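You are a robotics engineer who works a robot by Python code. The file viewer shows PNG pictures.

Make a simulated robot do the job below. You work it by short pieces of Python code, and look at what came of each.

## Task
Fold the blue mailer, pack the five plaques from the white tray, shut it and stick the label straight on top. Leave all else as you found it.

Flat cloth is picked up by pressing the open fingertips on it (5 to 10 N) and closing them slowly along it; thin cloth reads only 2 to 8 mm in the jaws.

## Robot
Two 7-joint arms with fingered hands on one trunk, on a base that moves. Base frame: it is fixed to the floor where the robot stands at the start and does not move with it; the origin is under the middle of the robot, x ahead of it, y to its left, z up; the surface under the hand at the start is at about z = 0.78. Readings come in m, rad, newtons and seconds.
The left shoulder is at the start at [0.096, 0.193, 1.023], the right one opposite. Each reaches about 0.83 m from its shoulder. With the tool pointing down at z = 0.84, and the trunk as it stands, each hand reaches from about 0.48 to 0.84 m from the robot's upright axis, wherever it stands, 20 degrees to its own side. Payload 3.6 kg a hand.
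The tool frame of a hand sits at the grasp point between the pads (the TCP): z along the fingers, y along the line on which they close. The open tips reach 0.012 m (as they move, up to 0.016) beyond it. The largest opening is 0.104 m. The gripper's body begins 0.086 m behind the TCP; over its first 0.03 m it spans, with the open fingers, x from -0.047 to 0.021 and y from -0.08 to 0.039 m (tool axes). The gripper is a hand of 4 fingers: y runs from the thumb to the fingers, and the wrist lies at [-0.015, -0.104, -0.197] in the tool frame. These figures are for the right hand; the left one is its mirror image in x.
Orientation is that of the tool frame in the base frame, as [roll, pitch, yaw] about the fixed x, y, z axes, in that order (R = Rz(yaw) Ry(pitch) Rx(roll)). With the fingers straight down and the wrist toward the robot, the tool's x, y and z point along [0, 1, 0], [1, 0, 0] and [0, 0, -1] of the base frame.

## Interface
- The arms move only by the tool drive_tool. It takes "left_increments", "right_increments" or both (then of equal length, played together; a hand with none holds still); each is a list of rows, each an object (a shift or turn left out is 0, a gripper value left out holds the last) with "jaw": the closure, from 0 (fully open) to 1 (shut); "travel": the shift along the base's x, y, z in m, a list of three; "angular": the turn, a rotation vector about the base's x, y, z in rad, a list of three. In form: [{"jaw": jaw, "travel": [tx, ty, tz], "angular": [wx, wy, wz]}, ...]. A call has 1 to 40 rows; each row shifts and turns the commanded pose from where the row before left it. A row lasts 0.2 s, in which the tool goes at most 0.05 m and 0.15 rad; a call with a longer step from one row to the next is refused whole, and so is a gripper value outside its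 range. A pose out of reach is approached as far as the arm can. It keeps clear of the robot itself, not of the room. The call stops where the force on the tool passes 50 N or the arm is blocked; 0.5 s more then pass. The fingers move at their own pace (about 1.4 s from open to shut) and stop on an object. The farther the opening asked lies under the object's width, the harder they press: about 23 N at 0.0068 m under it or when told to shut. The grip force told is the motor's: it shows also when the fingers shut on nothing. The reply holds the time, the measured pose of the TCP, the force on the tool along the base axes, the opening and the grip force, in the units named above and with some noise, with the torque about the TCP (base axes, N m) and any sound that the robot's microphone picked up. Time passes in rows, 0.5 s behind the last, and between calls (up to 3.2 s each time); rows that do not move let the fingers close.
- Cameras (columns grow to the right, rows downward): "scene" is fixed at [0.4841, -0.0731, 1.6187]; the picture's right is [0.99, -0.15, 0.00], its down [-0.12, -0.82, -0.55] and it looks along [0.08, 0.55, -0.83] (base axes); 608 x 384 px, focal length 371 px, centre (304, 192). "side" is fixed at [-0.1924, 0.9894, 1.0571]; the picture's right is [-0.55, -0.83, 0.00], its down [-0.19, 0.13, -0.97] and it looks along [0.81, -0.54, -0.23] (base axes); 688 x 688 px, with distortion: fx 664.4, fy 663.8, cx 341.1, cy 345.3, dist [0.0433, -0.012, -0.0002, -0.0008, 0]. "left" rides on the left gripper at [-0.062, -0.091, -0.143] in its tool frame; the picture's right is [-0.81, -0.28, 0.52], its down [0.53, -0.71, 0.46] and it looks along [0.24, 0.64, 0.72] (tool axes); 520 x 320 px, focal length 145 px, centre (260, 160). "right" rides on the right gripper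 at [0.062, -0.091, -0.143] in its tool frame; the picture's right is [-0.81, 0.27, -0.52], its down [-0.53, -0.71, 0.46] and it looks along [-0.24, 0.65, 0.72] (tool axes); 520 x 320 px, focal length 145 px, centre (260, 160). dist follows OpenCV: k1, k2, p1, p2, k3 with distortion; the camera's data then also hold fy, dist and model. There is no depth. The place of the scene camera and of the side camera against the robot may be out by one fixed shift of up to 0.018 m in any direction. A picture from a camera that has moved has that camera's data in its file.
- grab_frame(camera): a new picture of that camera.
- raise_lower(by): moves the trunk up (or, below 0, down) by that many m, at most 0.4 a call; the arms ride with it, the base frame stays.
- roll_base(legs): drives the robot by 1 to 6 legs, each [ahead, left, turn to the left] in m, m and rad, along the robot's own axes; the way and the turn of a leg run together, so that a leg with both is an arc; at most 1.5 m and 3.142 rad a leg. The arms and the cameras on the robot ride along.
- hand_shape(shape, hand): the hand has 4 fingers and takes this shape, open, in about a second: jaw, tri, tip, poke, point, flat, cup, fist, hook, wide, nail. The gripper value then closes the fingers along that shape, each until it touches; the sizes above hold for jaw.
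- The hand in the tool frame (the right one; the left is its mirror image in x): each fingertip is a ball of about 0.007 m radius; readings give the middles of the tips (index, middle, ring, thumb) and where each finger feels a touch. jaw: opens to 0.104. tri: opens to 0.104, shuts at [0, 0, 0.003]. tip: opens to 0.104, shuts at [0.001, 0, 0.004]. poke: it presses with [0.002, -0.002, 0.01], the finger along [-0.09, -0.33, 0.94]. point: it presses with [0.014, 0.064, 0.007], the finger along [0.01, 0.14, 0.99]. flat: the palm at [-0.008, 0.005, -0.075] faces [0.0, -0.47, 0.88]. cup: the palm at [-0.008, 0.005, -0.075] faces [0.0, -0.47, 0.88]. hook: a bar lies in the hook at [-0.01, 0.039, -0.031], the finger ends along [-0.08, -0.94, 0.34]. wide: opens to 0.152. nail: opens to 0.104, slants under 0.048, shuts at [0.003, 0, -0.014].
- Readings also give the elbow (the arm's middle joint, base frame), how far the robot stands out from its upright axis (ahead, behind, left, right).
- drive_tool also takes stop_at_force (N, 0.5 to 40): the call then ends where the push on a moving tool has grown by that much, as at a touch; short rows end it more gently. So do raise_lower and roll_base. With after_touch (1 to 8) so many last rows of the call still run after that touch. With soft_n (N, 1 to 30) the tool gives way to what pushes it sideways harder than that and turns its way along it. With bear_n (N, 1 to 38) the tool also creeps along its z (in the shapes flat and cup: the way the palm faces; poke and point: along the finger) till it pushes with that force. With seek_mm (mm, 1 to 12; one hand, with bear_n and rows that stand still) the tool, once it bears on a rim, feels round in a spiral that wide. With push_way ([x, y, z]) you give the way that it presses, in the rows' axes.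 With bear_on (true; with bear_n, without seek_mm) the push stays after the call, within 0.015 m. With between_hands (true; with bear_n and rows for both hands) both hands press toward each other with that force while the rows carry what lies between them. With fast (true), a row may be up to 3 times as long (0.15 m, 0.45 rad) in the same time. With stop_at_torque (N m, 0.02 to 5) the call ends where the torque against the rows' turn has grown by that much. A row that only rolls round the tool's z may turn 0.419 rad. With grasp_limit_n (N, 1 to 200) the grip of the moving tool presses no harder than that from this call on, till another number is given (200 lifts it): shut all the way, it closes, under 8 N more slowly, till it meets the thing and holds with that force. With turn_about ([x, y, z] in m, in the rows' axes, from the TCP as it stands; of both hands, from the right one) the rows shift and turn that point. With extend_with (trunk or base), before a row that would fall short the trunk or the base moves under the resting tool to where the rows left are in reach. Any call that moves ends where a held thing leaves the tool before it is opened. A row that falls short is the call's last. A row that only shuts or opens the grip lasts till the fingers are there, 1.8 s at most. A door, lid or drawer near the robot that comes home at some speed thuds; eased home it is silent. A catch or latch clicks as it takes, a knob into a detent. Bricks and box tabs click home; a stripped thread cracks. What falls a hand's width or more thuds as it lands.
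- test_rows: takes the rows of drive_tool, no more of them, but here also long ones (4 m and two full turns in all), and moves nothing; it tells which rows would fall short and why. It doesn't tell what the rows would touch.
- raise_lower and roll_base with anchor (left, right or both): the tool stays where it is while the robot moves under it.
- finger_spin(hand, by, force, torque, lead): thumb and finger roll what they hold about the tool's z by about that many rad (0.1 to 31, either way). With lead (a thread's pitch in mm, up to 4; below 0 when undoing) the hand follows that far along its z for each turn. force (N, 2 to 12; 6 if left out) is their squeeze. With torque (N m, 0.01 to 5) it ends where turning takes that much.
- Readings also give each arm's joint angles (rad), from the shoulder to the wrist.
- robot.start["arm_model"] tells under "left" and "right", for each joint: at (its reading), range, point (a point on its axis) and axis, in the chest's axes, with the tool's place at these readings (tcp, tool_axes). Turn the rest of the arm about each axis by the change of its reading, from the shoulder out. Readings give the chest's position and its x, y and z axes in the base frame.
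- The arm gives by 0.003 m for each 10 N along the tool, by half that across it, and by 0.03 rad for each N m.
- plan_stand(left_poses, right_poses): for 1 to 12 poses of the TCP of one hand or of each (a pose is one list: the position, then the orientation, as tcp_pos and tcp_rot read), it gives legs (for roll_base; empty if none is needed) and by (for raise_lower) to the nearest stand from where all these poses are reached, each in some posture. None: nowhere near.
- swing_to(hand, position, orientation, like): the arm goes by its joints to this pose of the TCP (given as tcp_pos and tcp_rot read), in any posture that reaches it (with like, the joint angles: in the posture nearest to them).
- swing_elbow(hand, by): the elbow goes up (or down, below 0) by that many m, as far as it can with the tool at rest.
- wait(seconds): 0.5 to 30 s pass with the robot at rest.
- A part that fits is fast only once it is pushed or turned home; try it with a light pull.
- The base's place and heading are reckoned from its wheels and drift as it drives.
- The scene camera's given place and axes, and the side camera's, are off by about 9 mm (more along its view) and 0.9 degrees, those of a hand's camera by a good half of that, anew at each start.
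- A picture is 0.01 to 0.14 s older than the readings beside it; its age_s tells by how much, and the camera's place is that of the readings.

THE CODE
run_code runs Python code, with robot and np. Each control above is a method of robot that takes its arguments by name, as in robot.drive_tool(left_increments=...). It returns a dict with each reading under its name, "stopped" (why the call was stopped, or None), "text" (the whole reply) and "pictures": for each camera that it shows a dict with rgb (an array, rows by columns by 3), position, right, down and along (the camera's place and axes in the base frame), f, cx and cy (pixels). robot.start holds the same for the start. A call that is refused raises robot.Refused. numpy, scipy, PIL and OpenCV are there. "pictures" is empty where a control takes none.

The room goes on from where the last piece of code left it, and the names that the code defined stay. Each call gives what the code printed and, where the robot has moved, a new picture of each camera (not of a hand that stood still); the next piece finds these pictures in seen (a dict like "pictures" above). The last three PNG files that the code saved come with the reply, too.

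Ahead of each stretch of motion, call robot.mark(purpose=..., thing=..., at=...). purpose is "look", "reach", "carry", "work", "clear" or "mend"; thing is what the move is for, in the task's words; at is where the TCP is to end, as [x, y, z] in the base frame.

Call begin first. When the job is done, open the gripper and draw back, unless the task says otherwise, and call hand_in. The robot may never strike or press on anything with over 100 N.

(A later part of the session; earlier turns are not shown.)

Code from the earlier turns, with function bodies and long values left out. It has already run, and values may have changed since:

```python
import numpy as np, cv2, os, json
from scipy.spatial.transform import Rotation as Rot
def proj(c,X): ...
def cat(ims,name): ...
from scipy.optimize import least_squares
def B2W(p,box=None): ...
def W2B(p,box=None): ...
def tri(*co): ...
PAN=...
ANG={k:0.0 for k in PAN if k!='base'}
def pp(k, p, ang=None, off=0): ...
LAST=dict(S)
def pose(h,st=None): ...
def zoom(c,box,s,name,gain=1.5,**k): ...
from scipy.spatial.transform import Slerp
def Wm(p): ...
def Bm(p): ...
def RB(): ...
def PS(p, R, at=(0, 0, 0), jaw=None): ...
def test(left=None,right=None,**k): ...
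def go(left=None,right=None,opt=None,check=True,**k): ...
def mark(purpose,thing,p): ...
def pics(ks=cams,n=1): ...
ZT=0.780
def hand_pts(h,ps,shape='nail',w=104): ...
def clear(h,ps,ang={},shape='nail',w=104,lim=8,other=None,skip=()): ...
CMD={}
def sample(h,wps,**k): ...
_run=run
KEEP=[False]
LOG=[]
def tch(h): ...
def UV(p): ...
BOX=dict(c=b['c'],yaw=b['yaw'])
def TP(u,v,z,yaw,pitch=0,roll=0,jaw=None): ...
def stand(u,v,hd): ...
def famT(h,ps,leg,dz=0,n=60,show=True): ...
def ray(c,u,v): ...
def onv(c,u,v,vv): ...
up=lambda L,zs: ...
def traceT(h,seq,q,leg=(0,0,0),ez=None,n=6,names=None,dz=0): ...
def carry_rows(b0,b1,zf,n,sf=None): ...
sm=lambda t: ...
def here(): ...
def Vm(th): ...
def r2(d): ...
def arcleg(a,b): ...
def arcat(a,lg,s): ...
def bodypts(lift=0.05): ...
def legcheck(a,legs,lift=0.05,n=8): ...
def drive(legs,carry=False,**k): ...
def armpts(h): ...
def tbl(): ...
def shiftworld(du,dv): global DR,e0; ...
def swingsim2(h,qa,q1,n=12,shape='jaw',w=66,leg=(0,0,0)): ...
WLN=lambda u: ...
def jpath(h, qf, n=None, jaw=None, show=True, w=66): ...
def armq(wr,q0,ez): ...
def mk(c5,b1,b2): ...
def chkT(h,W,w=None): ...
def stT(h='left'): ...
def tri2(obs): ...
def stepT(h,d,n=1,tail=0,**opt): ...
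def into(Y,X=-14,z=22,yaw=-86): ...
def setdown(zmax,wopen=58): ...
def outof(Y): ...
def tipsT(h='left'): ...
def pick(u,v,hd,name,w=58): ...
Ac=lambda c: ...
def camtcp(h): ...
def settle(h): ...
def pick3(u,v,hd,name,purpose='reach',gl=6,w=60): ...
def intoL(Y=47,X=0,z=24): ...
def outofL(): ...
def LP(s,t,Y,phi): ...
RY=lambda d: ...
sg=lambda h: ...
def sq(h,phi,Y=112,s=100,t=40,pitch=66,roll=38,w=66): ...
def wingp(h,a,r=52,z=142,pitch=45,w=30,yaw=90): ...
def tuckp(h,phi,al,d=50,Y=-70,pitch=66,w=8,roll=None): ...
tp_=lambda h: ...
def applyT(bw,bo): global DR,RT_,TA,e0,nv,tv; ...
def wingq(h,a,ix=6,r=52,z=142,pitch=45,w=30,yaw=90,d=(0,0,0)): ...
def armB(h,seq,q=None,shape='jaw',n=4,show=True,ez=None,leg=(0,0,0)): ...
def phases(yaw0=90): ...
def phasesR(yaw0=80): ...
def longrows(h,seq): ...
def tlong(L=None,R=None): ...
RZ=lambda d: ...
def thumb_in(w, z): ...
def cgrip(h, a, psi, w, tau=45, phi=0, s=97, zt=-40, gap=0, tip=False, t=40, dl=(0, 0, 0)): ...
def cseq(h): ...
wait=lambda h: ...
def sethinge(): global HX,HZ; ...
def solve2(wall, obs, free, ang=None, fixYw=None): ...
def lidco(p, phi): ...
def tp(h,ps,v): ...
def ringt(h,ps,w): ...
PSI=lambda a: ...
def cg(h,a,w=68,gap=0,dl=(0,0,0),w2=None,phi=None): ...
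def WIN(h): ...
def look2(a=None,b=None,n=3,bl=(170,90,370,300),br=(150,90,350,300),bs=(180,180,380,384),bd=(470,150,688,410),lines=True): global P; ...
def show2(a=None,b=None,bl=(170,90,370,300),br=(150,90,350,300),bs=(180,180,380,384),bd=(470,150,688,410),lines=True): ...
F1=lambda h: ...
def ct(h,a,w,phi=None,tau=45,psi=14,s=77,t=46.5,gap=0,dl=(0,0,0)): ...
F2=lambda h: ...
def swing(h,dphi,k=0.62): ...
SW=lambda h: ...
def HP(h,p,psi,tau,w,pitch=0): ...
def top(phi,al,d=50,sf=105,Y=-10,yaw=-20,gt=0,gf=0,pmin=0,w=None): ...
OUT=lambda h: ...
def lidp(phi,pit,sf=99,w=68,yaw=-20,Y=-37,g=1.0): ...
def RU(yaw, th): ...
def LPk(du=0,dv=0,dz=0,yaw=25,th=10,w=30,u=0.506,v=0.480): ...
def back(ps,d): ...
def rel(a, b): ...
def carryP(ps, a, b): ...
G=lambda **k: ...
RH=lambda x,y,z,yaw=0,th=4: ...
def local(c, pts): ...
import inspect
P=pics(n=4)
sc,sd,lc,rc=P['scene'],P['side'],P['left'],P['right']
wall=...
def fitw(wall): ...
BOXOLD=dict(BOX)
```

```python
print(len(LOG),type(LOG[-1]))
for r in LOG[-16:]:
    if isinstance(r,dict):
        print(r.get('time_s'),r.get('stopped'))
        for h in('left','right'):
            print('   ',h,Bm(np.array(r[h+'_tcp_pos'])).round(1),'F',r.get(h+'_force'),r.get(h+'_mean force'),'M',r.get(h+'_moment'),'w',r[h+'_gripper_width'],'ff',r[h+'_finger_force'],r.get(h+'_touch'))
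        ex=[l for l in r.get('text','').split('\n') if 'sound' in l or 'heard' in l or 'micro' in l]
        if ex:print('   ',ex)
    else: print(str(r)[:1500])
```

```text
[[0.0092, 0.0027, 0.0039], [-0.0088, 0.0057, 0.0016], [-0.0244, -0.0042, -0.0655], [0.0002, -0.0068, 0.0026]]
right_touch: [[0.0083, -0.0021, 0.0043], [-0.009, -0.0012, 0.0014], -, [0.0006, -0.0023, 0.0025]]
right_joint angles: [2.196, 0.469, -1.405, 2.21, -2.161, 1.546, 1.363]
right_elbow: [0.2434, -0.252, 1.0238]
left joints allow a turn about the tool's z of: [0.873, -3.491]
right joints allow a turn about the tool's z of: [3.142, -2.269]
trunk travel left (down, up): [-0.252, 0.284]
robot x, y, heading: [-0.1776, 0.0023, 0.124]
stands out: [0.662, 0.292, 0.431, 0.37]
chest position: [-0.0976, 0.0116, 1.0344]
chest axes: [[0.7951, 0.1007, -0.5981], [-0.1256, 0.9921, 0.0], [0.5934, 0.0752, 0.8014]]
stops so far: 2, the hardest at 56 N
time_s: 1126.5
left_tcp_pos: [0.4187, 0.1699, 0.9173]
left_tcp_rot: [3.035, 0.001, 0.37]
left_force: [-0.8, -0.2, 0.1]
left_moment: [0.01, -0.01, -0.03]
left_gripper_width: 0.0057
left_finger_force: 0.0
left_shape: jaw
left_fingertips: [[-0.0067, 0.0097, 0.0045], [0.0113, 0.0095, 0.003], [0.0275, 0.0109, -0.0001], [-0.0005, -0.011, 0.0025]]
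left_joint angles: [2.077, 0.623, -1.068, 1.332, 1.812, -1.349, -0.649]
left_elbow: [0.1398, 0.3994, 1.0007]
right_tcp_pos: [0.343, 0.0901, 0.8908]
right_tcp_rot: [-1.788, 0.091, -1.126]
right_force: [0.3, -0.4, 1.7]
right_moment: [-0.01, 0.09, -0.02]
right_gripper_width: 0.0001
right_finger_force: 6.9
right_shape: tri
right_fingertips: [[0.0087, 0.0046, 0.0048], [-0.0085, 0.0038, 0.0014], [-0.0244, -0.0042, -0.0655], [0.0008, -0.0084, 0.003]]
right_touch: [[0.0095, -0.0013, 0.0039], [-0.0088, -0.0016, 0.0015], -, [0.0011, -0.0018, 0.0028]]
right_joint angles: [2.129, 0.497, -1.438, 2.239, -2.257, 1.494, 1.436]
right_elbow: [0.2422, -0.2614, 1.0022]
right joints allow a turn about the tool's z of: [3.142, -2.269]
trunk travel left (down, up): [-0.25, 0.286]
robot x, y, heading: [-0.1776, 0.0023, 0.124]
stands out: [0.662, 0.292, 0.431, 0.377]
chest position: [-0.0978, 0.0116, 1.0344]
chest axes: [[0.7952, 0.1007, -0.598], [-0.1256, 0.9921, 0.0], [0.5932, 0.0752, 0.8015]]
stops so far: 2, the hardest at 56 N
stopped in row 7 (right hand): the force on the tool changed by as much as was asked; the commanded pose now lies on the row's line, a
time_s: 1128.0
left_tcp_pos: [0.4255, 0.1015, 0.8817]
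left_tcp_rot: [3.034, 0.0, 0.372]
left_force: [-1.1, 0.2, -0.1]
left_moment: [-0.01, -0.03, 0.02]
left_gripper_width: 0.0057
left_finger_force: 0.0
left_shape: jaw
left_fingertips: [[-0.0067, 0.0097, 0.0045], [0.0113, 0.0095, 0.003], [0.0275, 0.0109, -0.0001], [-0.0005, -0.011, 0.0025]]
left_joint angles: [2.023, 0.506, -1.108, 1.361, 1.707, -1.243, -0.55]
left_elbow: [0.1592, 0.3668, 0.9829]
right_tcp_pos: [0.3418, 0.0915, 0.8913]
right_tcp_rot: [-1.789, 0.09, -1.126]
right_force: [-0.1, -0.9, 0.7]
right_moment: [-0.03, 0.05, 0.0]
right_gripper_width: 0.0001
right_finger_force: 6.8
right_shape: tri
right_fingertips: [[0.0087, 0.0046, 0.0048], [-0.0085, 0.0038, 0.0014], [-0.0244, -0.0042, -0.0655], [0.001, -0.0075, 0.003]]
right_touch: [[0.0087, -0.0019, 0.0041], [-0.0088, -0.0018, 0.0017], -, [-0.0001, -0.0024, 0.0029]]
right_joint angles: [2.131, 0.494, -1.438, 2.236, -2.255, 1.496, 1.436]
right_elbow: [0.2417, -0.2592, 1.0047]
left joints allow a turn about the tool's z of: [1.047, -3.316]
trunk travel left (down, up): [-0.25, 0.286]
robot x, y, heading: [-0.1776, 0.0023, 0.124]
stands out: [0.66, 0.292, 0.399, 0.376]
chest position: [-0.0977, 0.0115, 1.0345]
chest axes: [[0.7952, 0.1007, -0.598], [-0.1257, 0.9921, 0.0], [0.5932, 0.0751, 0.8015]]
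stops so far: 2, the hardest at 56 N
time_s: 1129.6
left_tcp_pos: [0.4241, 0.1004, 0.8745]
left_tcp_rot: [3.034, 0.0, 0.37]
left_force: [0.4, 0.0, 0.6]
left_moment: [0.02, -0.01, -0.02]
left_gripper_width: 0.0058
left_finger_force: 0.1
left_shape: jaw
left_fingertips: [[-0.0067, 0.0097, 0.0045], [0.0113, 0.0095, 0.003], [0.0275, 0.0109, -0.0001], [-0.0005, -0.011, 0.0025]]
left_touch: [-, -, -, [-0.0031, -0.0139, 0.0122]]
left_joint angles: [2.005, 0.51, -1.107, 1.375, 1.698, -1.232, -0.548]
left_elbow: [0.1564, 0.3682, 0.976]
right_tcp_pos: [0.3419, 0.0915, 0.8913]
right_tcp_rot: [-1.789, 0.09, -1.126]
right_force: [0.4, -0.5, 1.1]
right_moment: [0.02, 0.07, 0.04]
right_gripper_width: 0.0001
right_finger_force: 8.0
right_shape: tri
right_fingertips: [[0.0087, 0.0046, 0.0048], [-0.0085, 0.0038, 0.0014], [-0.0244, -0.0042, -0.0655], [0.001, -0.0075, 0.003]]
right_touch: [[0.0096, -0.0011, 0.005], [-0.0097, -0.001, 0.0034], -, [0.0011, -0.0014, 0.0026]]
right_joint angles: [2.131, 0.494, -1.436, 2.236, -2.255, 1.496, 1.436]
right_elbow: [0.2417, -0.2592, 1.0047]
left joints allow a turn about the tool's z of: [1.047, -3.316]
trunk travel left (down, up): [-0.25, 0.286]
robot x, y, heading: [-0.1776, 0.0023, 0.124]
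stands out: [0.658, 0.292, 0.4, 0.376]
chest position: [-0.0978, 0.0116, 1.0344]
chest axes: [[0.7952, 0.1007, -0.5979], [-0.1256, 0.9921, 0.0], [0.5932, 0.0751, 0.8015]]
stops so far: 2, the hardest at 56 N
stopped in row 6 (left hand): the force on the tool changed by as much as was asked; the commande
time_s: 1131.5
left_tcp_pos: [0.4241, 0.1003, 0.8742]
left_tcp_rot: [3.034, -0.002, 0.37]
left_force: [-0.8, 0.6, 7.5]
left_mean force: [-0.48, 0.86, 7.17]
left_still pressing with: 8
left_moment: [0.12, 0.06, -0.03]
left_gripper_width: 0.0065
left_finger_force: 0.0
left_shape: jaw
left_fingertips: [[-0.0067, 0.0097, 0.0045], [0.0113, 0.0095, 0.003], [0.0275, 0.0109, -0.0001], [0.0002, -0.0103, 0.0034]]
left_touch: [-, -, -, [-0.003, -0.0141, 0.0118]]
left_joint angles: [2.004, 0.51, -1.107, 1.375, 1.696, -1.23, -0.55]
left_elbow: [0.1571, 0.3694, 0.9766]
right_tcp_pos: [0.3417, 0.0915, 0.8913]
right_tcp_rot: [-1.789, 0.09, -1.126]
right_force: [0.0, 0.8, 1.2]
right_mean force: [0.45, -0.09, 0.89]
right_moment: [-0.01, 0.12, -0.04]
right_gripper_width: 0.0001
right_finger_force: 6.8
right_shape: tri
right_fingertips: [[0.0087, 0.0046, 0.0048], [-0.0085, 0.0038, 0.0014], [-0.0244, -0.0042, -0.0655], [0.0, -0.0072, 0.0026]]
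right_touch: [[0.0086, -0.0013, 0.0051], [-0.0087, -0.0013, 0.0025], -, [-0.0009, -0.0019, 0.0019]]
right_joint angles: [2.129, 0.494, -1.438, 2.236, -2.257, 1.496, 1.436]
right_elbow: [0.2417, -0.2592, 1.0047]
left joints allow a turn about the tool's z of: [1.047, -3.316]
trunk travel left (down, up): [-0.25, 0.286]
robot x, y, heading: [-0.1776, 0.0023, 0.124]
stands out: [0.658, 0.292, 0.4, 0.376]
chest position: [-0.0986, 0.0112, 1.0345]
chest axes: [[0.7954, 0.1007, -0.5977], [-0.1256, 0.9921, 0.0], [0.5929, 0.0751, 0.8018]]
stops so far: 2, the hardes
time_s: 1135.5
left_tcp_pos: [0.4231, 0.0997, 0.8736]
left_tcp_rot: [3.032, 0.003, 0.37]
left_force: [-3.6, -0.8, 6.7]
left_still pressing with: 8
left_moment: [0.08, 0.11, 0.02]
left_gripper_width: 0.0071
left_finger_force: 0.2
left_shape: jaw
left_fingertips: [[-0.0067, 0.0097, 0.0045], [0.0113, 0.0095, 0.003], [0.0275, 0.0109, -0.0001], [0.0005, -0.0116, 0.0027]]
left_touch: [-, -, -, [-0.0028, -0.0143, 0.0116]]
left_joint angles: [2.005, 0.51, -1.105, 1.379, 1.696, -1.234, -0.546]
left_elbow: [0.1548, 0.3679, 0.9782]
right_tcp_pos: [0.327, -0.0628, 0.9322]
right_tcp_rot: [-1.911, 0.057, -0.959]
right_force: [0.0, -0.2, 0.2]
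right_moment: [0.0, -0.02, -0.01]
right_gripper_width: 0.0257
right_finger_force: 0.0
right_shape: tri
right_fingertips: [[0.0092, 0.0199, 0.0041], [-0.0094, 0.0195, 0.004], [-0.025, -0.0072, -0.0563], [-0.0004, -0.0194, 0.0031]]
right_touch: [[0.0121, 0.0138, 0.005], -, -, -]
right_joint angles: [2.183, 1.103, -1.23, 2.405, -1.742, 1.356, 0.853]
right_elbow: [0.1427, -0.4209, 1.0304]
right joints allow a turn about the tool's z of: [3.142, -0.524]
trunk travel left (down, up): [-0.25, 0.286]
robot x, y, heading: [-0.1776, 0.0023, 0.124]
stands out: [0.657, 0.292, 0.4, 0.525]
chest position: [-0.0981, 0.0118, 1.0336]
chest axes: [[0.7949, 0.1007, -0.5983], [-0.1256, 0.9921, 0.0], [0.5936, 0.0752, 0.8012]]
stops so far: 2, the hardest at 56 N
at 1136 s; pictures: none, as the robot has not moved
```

```python
def lab_pts(x,pts):
    R=Rot.from_euler('ZYX',x[3:6],degrees=True).as_matrix();return np.array(pts,float)@R.T+x[:3]
cor=dict(FR=(58,-39,0),FL=(58,39,0),NR=(-58,-39,0),NL=(-58,39,0))
def pl_d(c,x,a,b_,u):
    A=proj(c,Wm(lab_pts(x,[np.array(cor[a])*(1-t)+np.array(cor[b_])*t for t in(0.1,0.7)])));d=A[1]-A[0];d/=np.linalg.norm(d);v=np.array(u)-A[0];return d[0]*v[1]-d[1]*v[0]
def f(x):
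    r=[]
    for c,k,u in [(sc,'FR',(273,376.5)),(rc,'FR',(228.5,185.5)),(lc,'FR',(278.5,117.5)),(sc,'FL',(244,348)),(lc,'FL',(297,107)),(rc,'NR',(237,149.5))]:
        r+=list(proj(c,Wm(lab_pts(x,[cor[k]])))[0]-u)
    r+=[pl_d(sc,x,'FL','NL',(222.5,384)),pl_d(rc,x,'NR','NL',(267,181.5)),pl_d(lc,x,'FL','NL',(316,42)),pl_d(rc,x,'FR','FL',(243,200))]
    return np.array(r)
s=least_squares(f,[-20,-110,120,30,45,25.]);x=s.x;print(x.round(1),s.fun.round(1))
print({k:lab_pts(x,[v])[0].round(1) for k,v in cor.items()})
Rl=Rot.from_euler('ZYX',x[3:6],degrees=True).as_matrix();print('normal',Rl[:,2].round(2))
p,R=pose('right')
for t in LAST['right_fingertips']+[LAST['right_touch'][0]]: print((Rl.T@(Bm(p+R@np.array(t))-x[:3])).round(1))
print('tool axes in box',(RB().T@R).round(2))
L=[proj(rc,Wm(lab_pts(x,[cor[k] for k in('FR','FL','NL','NR','FR')])))]
zoom(rc,(215,135,305,225),10,'b.png',gain=1.1,lines=L,pts=[proj(rc,p+R@np.array(t))[0] for t in LAST['right_fingertips']+[LAST['right_touch'][0]]])
L=[proj(lc,Wm(lab_pts(x,[cor[k] for k in('FR','FL','NL','NR','FR')])))]
zoom(lc,(260,0,380,125),8,'c.png',gain=1.0,lines=L,pts=[proj(lc,p+R@np.array(t))[0] for t in LAST['right_fingertips']+[LAST['right_touch'][0]]]);
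```

```text
[ -31.2 -123.9  124.2   48.5   24.3   32.3] [-1.   0.7  1.4 -0.9 -2.2  0.8 -2.1  0.4 -2.2  1.  -1.6  0.6 -2.4  2.1  1.3  1.8]
{'FR': array([  22.8, -112.6,   81.3]), 'FL': array([-15.2, -56. , 119.3]), 'NR': array([ -47.3, -191.7,  129.1]), 'NL': array([ -85.3, -135.2,  167. ])}
normal [ 0.63 -0.09  0.77]
[-36.6  -5.2  -6.7]
[-31.4  11.7 -12.6]
[-87.3  49.5  -6.6]
[-39.4  18.7  25.8]
[-37.3  -5.6   0.1]
tool axes in box [[ 0.47 -0.32  0.82]
 [-0.88 -0.11  0.46]
 [-0.06 -0.94 -0.33]]
at 1136 s; pictures: b.png, c.png
```

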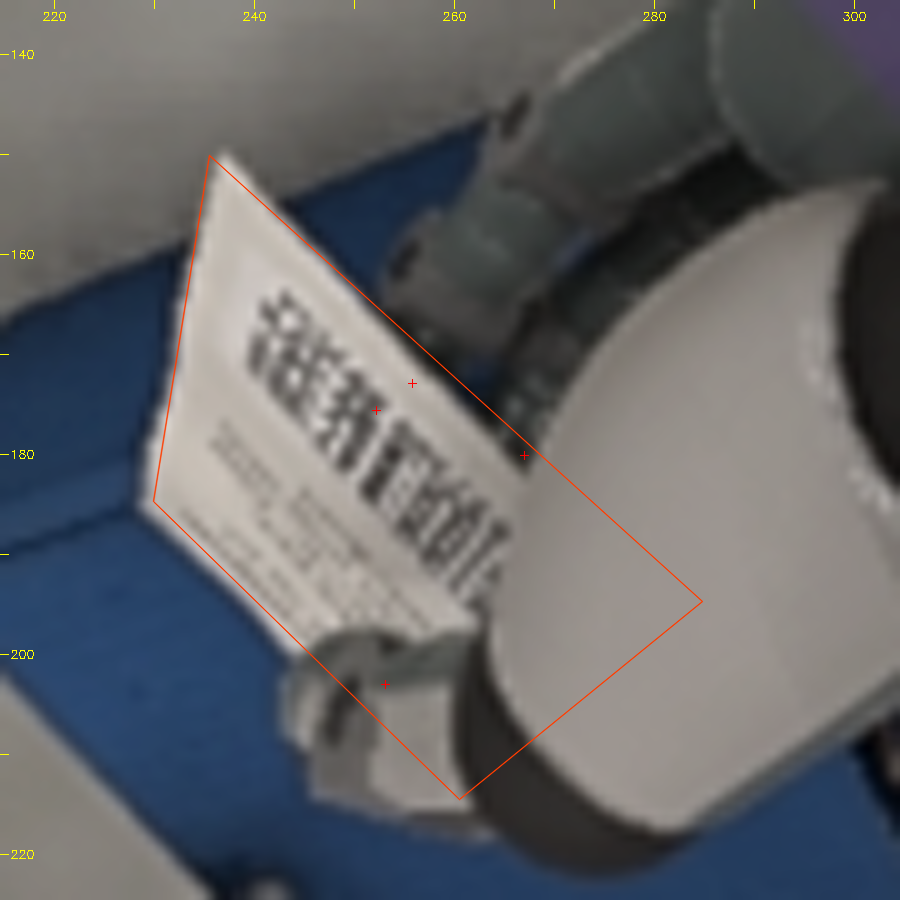

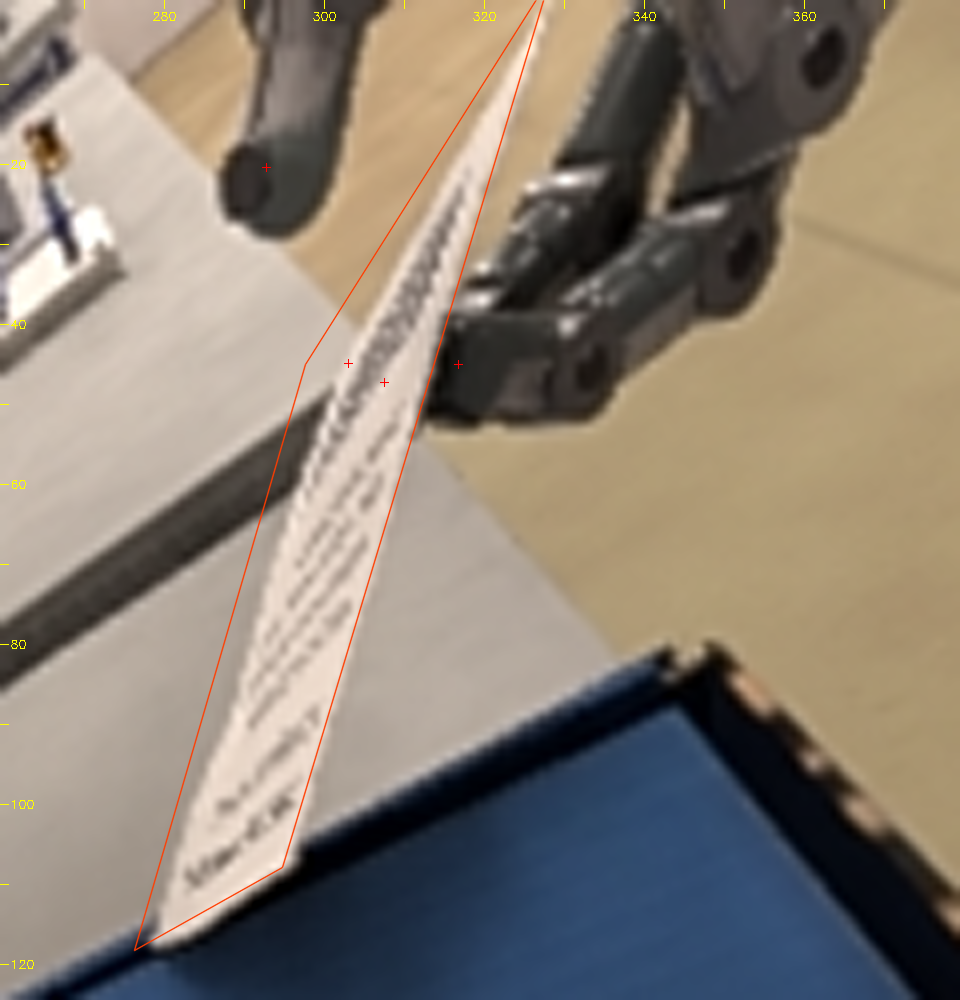

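```python
g=list(globals().items())
for k,v in g[-70:]:
    s_=type(v).__name__
    if isinstance(v,(list,tuple)) and len(v) and isinstance(v[0],tuple) and isinstance(v[0][0],np.ndarray) and v[0][0].shape==(3,):
        s_=[((W2B(w[0],BOXOLD)*1000-[0,0,780]).round(0).tolist(),w[2] if len(w)>2 else None) for w in v]
    print(k,s_)
for k,v in g:
    if isinstance(v,(list,)) and len(v) and isinstance(v[0],tuple) and len(v[0])>=2 and isinstance(v[0][0],np.ndarray) and v[0][0].shape==(3,) and abs(v[0][0][2]-0.9)<0.05:
        print('WP',k,[((W2B(w[0],BOXOLD)*1000-[0,0,780]).round(0).tolist(),w[2] if len(w)>2 else None) for w in v])
print([ (j['range']) for j in robot.start['arm_model']['right']['joints']] if 'joints' in robot.start['arm_model']['right'] else robot.start['arm_model']['right'])
```

```text
PHI0 float
wait function
solve2 function
wall list
brentq function
lidco function
ringt function
SE int
ZTH int
PSI function
cg function
WIN function
show2 function
F1 function
PH float64
ct function
F2 function
tau int
SW function
PE int
AE dict
TS list
BK [([-47.0, -205.0, 140.0], 0.5673076923076923), ([48.0, -210.0, 120.0], 0.5192307692307692), ([116.0, -177.0, 95.0], 0.46153846153846156), ([113.0, -67.0, 66.0], 0.23076923076923073), ([104.0, -19.0, 56.0], 0.23076923076923073), ([94.0, -16.0, 55.0], 0.23076923076923073)]
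KEY tuple
UP [([-76.0, 161.0, 228.0], 0.47115384615384615), ([-44.0, 67.0, 243.0], 0.34615384615384615), ([-27.0, -27.0, 227.0], 0.3461538461538459), ([-27.0, -27.0, 213.0], 0.3461538461538459)]
XB float
lidp function
b1_ ndarray
b2_ ndarray
Lc ndarray
cd dict
RU function
LZ float
LPk function
lift [([99.0, -25.0, 120.0], None), ([19.0, -144.0, 180.0], None)]
carryP function
H0 ndarray
PLC tuple
ST tuple
cR ndarray
cL ndarray
LAB ndarray
C1 dict
pix ndarray
off ndarray
SP list
RP list
R1 list
r1 tuple
X2 ndarray
res2 list
C2 dict
RP3 list
r3 tuple
H1 tuple
Hc ndarray
hov tuple
hv tuple
local function
cl2 dict
zb float
zf float
rc dict
fitw function
sub dict
BOXOLD dict
lab_pts function
cor dict
pl_d function
Rl ndarray
WP W [([-43.0, 2.0, 120.0], 0.8461538461538461), ([-65.0, -5.0, 122.0], 0.8269230769230769), ([-89.0, -27.0, 128.0], 0.8269230769230769), ([-70.0, -150.0, 150.0], 0.7596153846153846)]
WP W0 [([435.0, 735.0, 72.0], None), ([417.0, 779.0, 88.0], None), ([390.0, 822.0, 100.0], None), ([359.0, 910.0, 110.0], None), ([264.0, 979.0, 120.0], None)]
WP WF [([-82.0, 236.0, 88.0], 0.4423076923076923), ([-70.0, 215.0, 95.0], 0.4423076923076923), ([-53.0, 187.0, 93.0], 0.42307692307692313), ([-44.0, 170.0, 82.0], 0.40384615384615385), ([-40.0, 163.0, 68.0], 0.40384615384615385)]
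WP WL [([10.0, 105.0, 155.0], 0.9423076923076923), ([46.0, 72.0, 135.0], 0.9423076923076923)]
WP WE [([-33.0, -79.0, 78.0], 0.0), ([-3.0, -80.0, 64.0], 0.0), ([14.0, -76.0, 66.0], 0.0), ([29.0, -66.0, 67.0], 0.0), ([40.0, -50.0, 69.0], 0.0), ([44.0, -30.0, 71.0], 0.0), ([41.0, -9.0, 74.0], 0.0), ([32.0, 10.0, 76.0], 0.010489510489510523), ([17.0, 27.0, 76.0], 0.02447552447552448), ([0.0, 37.0, 74.0], 0.03706293706293706)]
WP WR [([-42.0, -45.0, 165.0], None), ([-36.0, 4.0, 138.0], None)]
WP WA0 [([-74.0, 49.0, 104.0], 0.5576923076923077), ([-115.0, -49.0, 100.0], None), ([-123.0, -143.0, 42.0], None), ([-110.0, -146.0, 4.0], 0.5576923076923077)]
WP N1 [([21.0, 122.0, 114.0], None), ([-31.0, 102.0, 121.0], None), ([-33.0, 92.0, 93.0], None)]
WP N2 [([6.0, 142.0, 75.0], None), ([9.0, 151.0, 114.0], None), ([140.0, 215.0, 184.0], 0.5769230769230769), ([225.0, 196.0, 195.0], None), ([218.0, 199.0, 159.0], None)]
WP N3 [([135.0, 228.0, 166.0], None)]
WP N1b [([-10.0, 83.0, 94.0], None)]
WP W2 [([359.0, 910.0, 110.0], None), ([409.0, 823.0, 90.0], None), ([415.0, 758.0, 60.0], 0.42307692307692313)]
WP WR2 [([124.0, -55.0, 135.0], 0.32692307692307687), ([145.0, -169.0, 147.0], 0.6538461538461539)]
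WP seq [([-66.0, -73.0, 153.0], 0.9230769230769231), ([-58.0, -73.0, 119.0], 0.9230769230769231), ([-47.0, -73.0, 96.0], 0.9230769230769231), ([-35.0, -35.0, 110.0], None), ([-36.0, 5.0, 90.0], None)]
WP WA [([9.0, 116.0, 75.0], 0.7115384615384616), ([11.0, 122.0, 104.0], 0.7115384615384616), ([40.0, 191.0, 128.0], 0.7115384615384616), ([103.0, 216.0, 129.0], 0.7115384615384616), ([131.0, 200.0, 129.0], 0.7115384615384616), ([129.0, 175.0, 129.0], 0.7115384615384616)]
WP WB [([111.0, 178.0, 129.0], 0.7115384615384616), ([93.0, 178.0, 129.0], 0.7115384615384616), ([77.0, 172.0, 129.0], 0.7115384615384616), ([63.0, 160.0, 129.0], 0.7115384615384616), ([54.0, 143.0, 129.0], 0.7115384615384616), ([52.0, 124.0, 129.0], 0.7115384615384616)]
WP W1 [([45.0, 30.0, 118.0], 0.9423076923076923), ([43.0, 3.0, 101.0], 0.9423076923076923)]
WP W3 [([-52.0, 97.0, 109.0], 0.6923076923076923), ([-59.0, 116.0, 129.0], 0.6153846153846154), ([-68.0, 145.0, 143.0], 0.5384615384615384), ([-79.0, 176.0, 148.0], 0.46153846153846156), ([-90.0, 207.0, 142.0], 0.40384615384615385)]
WP A [([8.0, 113.0, 104.0], None), ([37.0, 186.0, 128.0], None), ([102.0, 206.0, 129.0], 0.7115384615384616), ([122.0, 194.0, 129.0], 0.7115384615384616), ([123.0, 174.0, 129.0], 0.7115384615384616), ([108.0, 178.0, 129.0], 0.7115384615384616), ([70.0, 168.0, 129.0], 0.7115384615384616), ([50.0, 122.0, 129.0], 0.7115384615384616)]
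WP Cq [([72.0, 156.0, 120.0], None), ([144.0, 57.0, 80.0], None), ([115.0, -23.0, 40.0], None)]
WP Ar [([1.0, -123.0, 100.0], None), ([42.0, -194.0, 128.0], None), ([106.0, -211.0, 129.0], 0.7115384615384616), ([126.0, -199.0, 129.0], 0.7115384615384616), ([126.0, -179.0, 129.0], 0.7115384615384616), ([112.0, -184.0, 129.0], 0.7115384615384616), ([72.0, -175.0, 129.0], 0.7115384615384616), ([50.0, -130.0, 129.0], 0.7115384615384616)]
WP Cr [([-66.0, -83.0, 153.0], 0.9230769230769231), ([-58.0, -83.0, 119.0], 0.9230769230769231), ([-47.0, -83.0, 96.0], 0.9230769230769231), ([-35.0, -45.0, 110.0], None), ([-36.0, -5.0, 90.0], None)]
WP BK [([-47.0, -205.0, 140.0], 0.5673076923076923), ([48.0, -210.0, 120.0], 0.5192307692307692), ([116.0, -177.0, 95.0], 0.46153846153846156), ([113.0, -67.0, 66.0], 0.23076923076923073), ([104.0, -19.0, 56.0], 0.23076923076923073), ([94.0, -16.0, 55.0], 0.23076923076923073)]
WP lift [([99.0, -25.0, 120.0], None), ([19.0, -144.0, 180.0], None)]
{'at': [2.23123, 0.35535, -1.09519, 2.04221, -2.03244, 2.00242, -1.70135], 'range': [[-1.15192, 2.96706], [-0.40143, 2.56563], [-2.56563, 2.56563], [0.03491, 2.51327], [-2.86234, 2.86234], [-2.00713, 2.00713], [-3.00197, 3.00197]], 'point': [[0.02, -0.1246, 0.0], [0.02, -0.1926, 0.0], [0.0893, -0.2252, 0.0538], [0.2499, -0.2769, 0.1955], [0.2347, -0.1919, 0.239], [0.1624, -0.0155, 0.284], [0.2152, -0.0155, 0.2687]], 'axis': [[0.0, -1.0, 0.0], [0.6135, 0.0, -0.7897], [0.7403, -0.348, 0.5752], [-0.6712, -0.4293, 0.6043], [-0.3689, 0.9006, 0.23], [-0.2766, 0.1299, -0.9522], [0.9603, 0.0001, -0.279]], 'slides': [False, False, False, False, False, False, False], 'tcp': [0.3642, -0.0005, 0.1886], 'tool_axes': [[-0.0002, 1.0, -0.0003], [0.8007, 0.0003, 0.599], [0.599, -0.0002, -0.8007]]}
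at 1136 s; pictures: none, as the robot has not moved
```

```python
p,R=pose('right');Rtool=RB().T@R
RLT=Rtool.T@Rl;print('label axes in tool',RLT.round(2))
q0=np.array(LAST['right_joint angles'])
for psi in (20,0,-17):
  for phi in (30,45,60):
    Rb=RY(phi)@RU(psi,0)
    ps=PS([-17.8-18*np.cos(np.radians(phi)),-5.6,80+18*np.sin(np.radians(phi))],Rb,at=(8.7,-2,4.8))
    print('psi',psi,'phi',phi,end=' ')
    mid=(CMD['right'][0]*0.5+ps[0]*0.5+[0,0,0.03],Slerp([0,1],Rot.from_matrix([CMD['right'][1],ps[1]]))(0.5).as_matrix(),None)
    q,o=armB('right',[CMD['right'],mid,ps],show=False);print(q.round(2),'err',o[:,2].round(),'d',o[-1,3].round(3),end=' ')
    test(right=[mid,ps])
```

```text
label axes in tool [[-0.29 -0.9   0.34]
 [ 0.12 -0.38 -0.92]
 [ 0.95 -0.22  0.22]]
psi 20 phi 30 [ 2.16  0.51 -1.39  2.14 -1.91  1.46  1.36] err [0. 0. 0.] d 0.34 6 rows: ['every row is in reach']
psi 20 phi 45 [ 2.2   0.48 -1.35  1.91 -1.58  1.49  1.21] err [0. 0. 0.] d 0.394 6 rows: ['every row is in reach']
psi 20 phi 60 [ 2.21  0.41 -1.33  1.64 -1.32  1.59  1.08] err [0. 0. 0.] d 0.451 9 rows: ['every row is in reach']
psi 0 phi 30 [ 2.23  0.29 -1.47  1.99 -1.91  1.71  1.67] err [0. 0. 0.] d 0.376 7 rows: ['every row is in reach']
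psi 0 phi 45 [ 2.27  0.27 -1.43  1.77 -1.62  1.71  1.5 ] err [0. 0. 0.] d 0.425 8 rows: ['every row is in reach']
psi 0 phi 60 [ 2.29  0.21 -1.41  1.5  -1.39  1.78  1.33] err [0. 0. 0.] d 0.48 10 rows: ['every row is in reach']
psi -17 phi 30 [ 2.26  0.1  -1.52  1.78 -1.87  1.89  1.85] err [0. 0. 0.] d 0.424 9 rows: ['every row is in reach']
psi -17 phi 45 [ 2.3   0.09 -1.5   1.57 -1.62  1.88  1.67] err [0. 0. 0.] d 0.466 10 rows: ['every row is in reach']
psi -17 phi 60 [ 2.31  0.03 -1.49  1.29 -1.42  1.94  1.46] err [0. 0. 0.] d 0.515 12 rows: ['every row is in reach']
at 1136 s; pictures: scene, side
```

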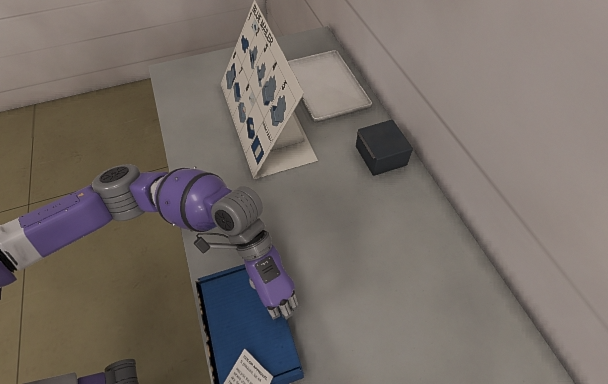

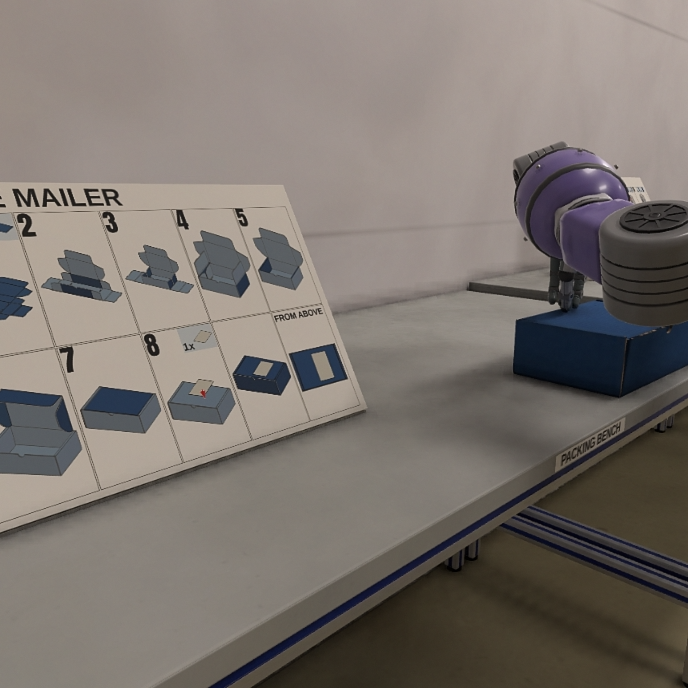

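```python
settle('right');KEEP[0]=False
p0,R0_=CMD['right']
d1=RB()@np.array([-4,20,4])/1000;d2=RB()@np.array([-4,41,8])/1000
wp=[(p0+d1,R0_,None),(p0+d2,R0_,None)]
mark('mend','label',wp[-1])
r=go(right=wp,v=0.05,opt=dict())
tch('right')
P=pics(n=3);sc,sd,lc,rc=P['scene'],P['side'],P['left'],P['right']
zoom(sc,(185,290,325,384),7,'a.png',gain=1.4);zoom(rc,(195,125,325,250),7,'b.png',gain=1.2);zoom(lc,(240,0,390,145),6,'c.png',gain=1.0);
```

```text
settle right [ 0.7 -1.2  1.3] vs cmd [-2.3  1.6  0.5]
2 rows: ['every row is in reach']
t 1136.4 stopped: None
   left [57.9  6.8 94. ] F [-2.3  1.5  9.2] w 0.0052 ff 0.0 touch [3] bear
   right [ -59.3 -105.6  159.9] F [-0.5 -0.1  0.6] w 0.0258 ff 0.1 touch [0] 
right tips [array([ -58.6, -112.5,  139.3]), array([-66.7, -97.7, 140.7]), array([-115.1, -108.9,  186.9]), array([ -50.8, -101.6,  177.1])] touch [array([ -54.8, -114.6,  145. ]), None, None, None]
at 1136 s; pictures: scene, right, side, a.png, b.png, c.png
```

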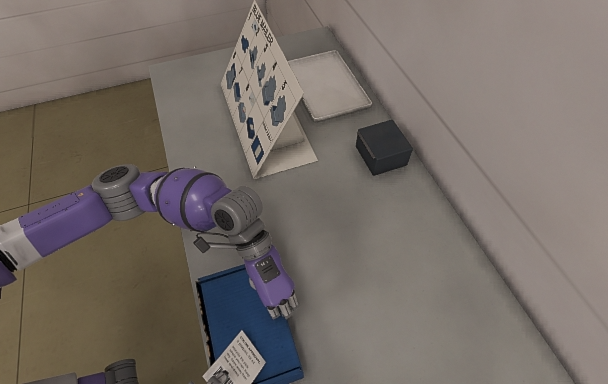

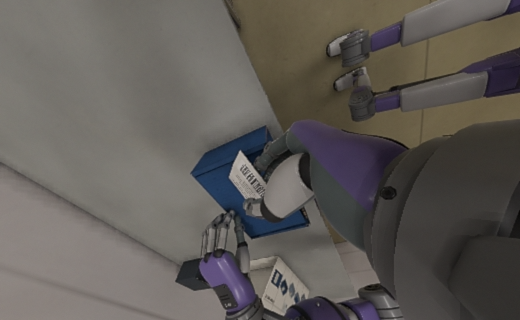

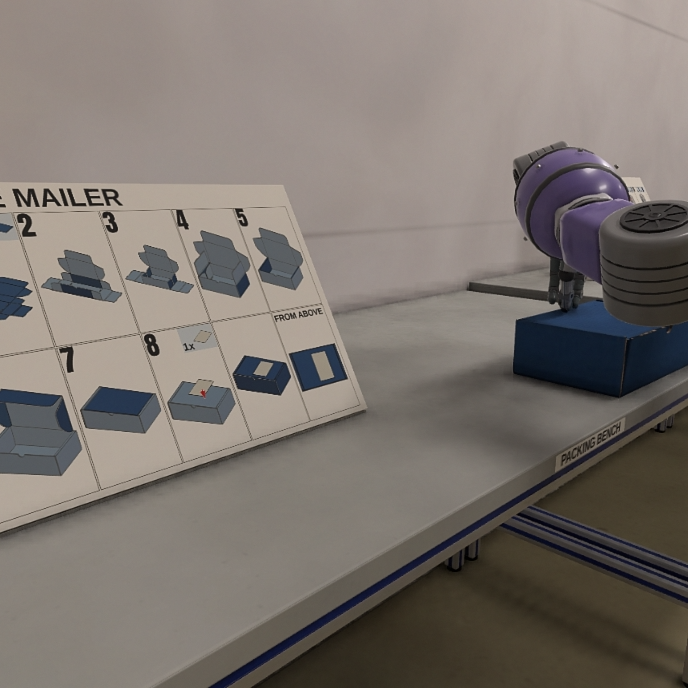

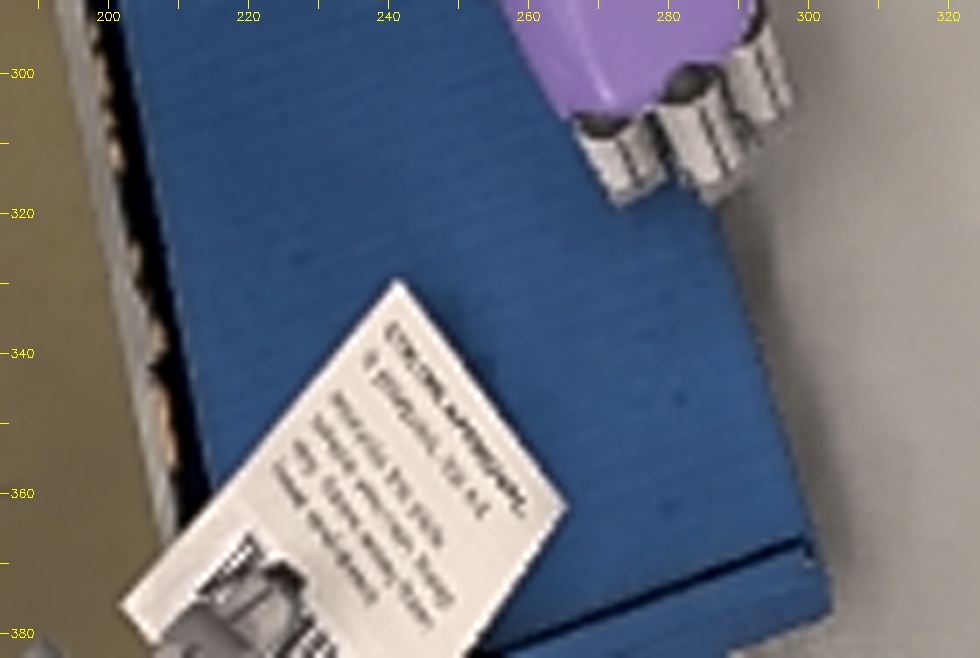

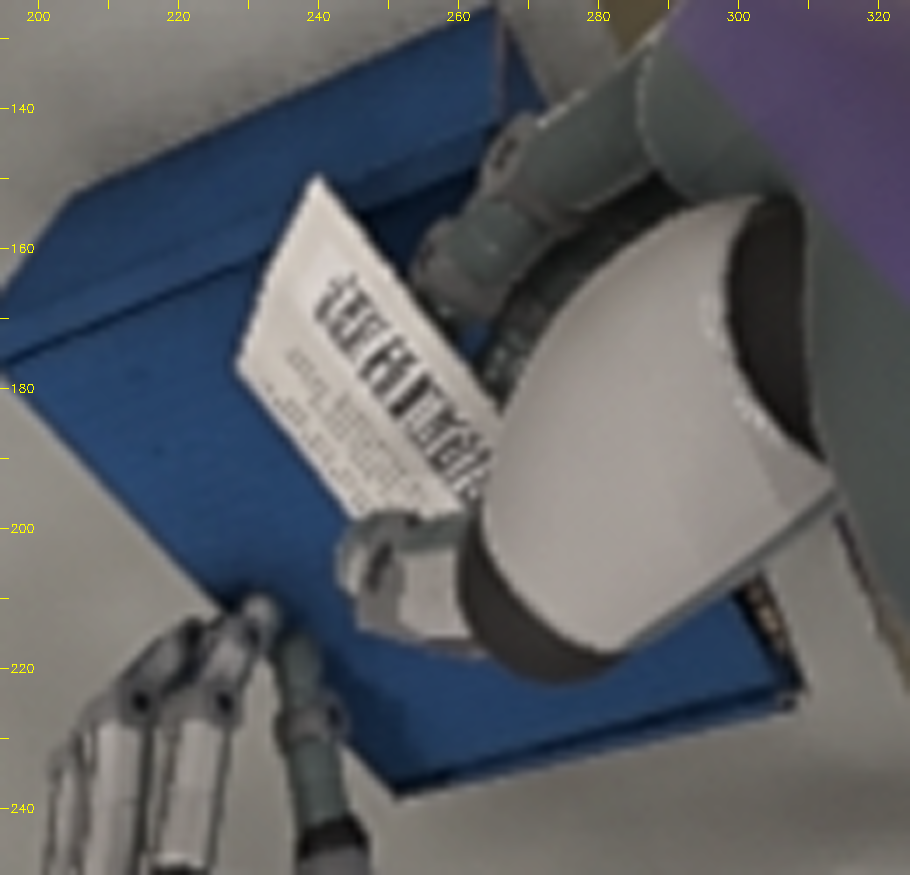

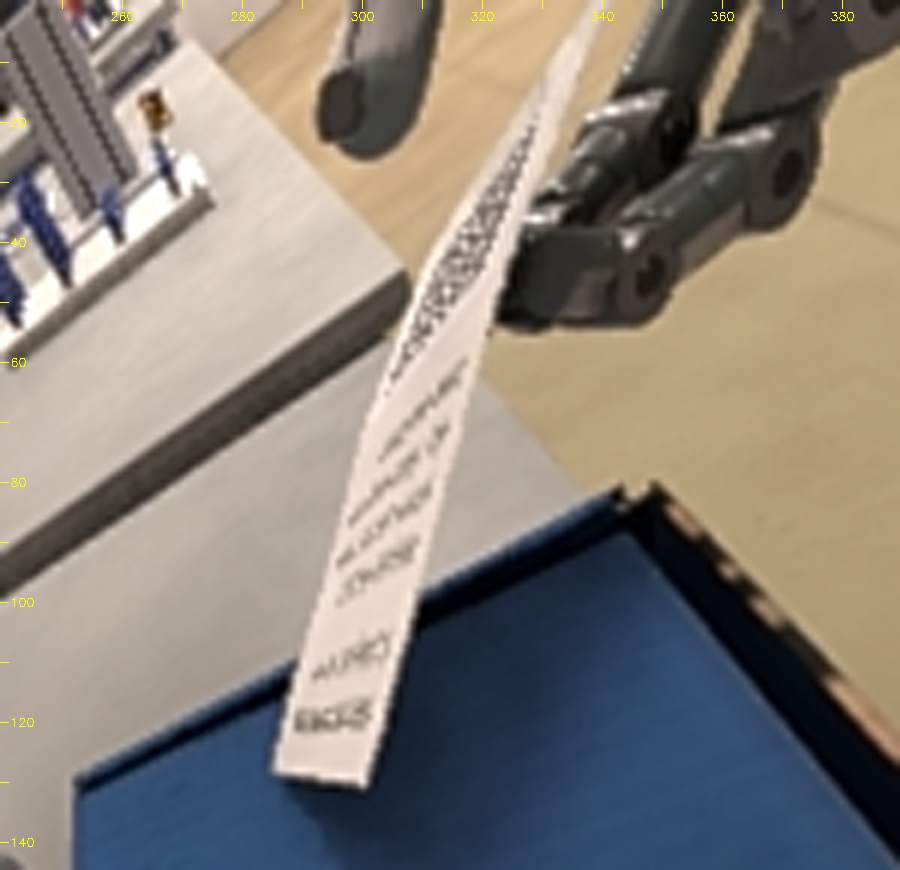

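```python
SEG=116/3
def lab3(x,pts):
    # x: near segment centre(3), euler ZYX(3), bends b1,b2 (deg, down positive); pts in flat label coords
    R=Rot.from_euler('ZYX',x[3:6],degrees=True).as_matrix();out=[]
    R1=R@RY(x[6]);R2=R1@RY(x[7]);j1=x[:3]+R@[SEG/2,0,0];j2=j1+R1@[SEG,0,0]
    for u,v in np.array(pts,float)[:,:2]:
        if u<-SEG/2:out.append(x[:3]+R@[u+SEG,v,0])
        elif u<SEG/2:out.append(j1+R1@[u+SEG/2,v,0])
        else:out.append(j2+R2@[u-SEG/2,v,0])
    return np.array(out)
OUT=[(58,-39),(58,39),(SEG/2,39),(-SEG/2,39),(-58,39),(-58,-39),(-SEG/2,-39),(SEG/2,-39),(58,-39)]
def edge_d(c,x,a,b_,u):
    A=proj(c,Wm(lab3(x,[np.array(cor[a])*(1-t)+np.array(cor[b_])*t for t in np.linspace(0,1,31)])));i=np.argmin(np.linalg.norm((A[1:]+A[:-1])/2-u,axis=1))
    d=A[i+1]-A[i];d/=np.linalg.norm(d);v=np.array(u)-A[i];return d[0]*v[1]-d[1]*v[0]
def fitlab(co,ed,x0,tip=True):
    p,R=pose('right');ti=Bm(p+R@np.array(LAST['right_fingertips'][0]))
    def f(x):
        r=[]
        for c,k,u in co:r+=list(proj(c,Wm(lab3(x,[cor[k]])))[0]-u)
        r+=[edge_d(c,x,a,b_,u) for c,a,b_,u in ed]
        Rl=Rot.from_euler('ZYX',x[3:6],degrees=True).as_matrix()
        if tip:r+=[((ti-x[:3])@Rl[:,2]+6.8)*0.5]
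        return np.r_[r,x[6:]*0.03]
    s=least_squares(f,np.array(x0,float));x=s.x;print('x',x.round(1),'\nres',s.fun.round(1))
    print({k:lab3(x,[v])[0].round(1) for k,v in cor.items()})
    Rl=Rot.from_euler('ZYX',x[3:6],degrees=True).as_matrix();print('normal',Rl[:,2].round(2),'axes in tool',((RB().T@R).T@Rl).round(2).tolist())
    print('tips in label',[(Rl.T@(Bm(p+R@np.array(t))-x[:3])-[SEG,0,0]).round(1) for t in LAST['right_fingertips']])
    return x
xl=fitlab([(sc,'FR',(265.3,362)),(sc,'FL',(241.3,329.7)),(sc,'NL',(201.5,376)),(rc,'FR',(228.3,177)),(rc,'NR',(240,149.3)),(lc,'FR',(285.3,128)),(lc,'FL',(301,130.5))],
  [(sc,'FR','NR',(251,384)),(rc,'NR','NL',(266,183.5)),(rc,'FR','FL',(245,198)),(lc,'FL','NL',(322,52)),(lc,'FR','NR',(302,67))],[-55,-108,145,35,25,25,5,5])
ims=[zoom(c,b,s,None,gain=1.1,lines=[proj(c,Wm(lab3(xl,OUT)))]) for c,b,s in((sc,(190,315,280,384),6),(rc,(215,135,305,225),6),(lc,(270,0,360,140),5))];cat(ims,'a.png')
```

```text
x [ -57.3 -108.8  145.8   47.    34.6   37.1  -19.8   27.5] 
res [-1.2  0.7 -1.6 -0.1 -0.8 -0.3  2.  -1.  -1.2  0.4 -1.8  0.7 -2.4  0.2 -0.2  0.8  2.3 -0.2  0.9  1.  -0.6  0.8]
{'FR': array([ 15.1, -83.9,  78.3]), 'FL': array([-12.2, -21.9, 117. ]), 'NR': array([ -54.6, -151.4,  137.4]), 'NL': array([-81.8, -89.4, 176.1])}
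normal [ 0.75 -0.08  0.66] axes in tool [[-0.23, -0.89, 0.39], [0.29, -0.44, -0.85], [0.93, -0.08, 0.36]]
tips in label [array([-37.9,  -5.7,  -4.9]), array([-34.4,   9.6, -11.3]), array([-94.5,  40.5, -16.3]), array([-48.4,  19. ,  24.9])]
at 1136 s; pictures: a.png
```

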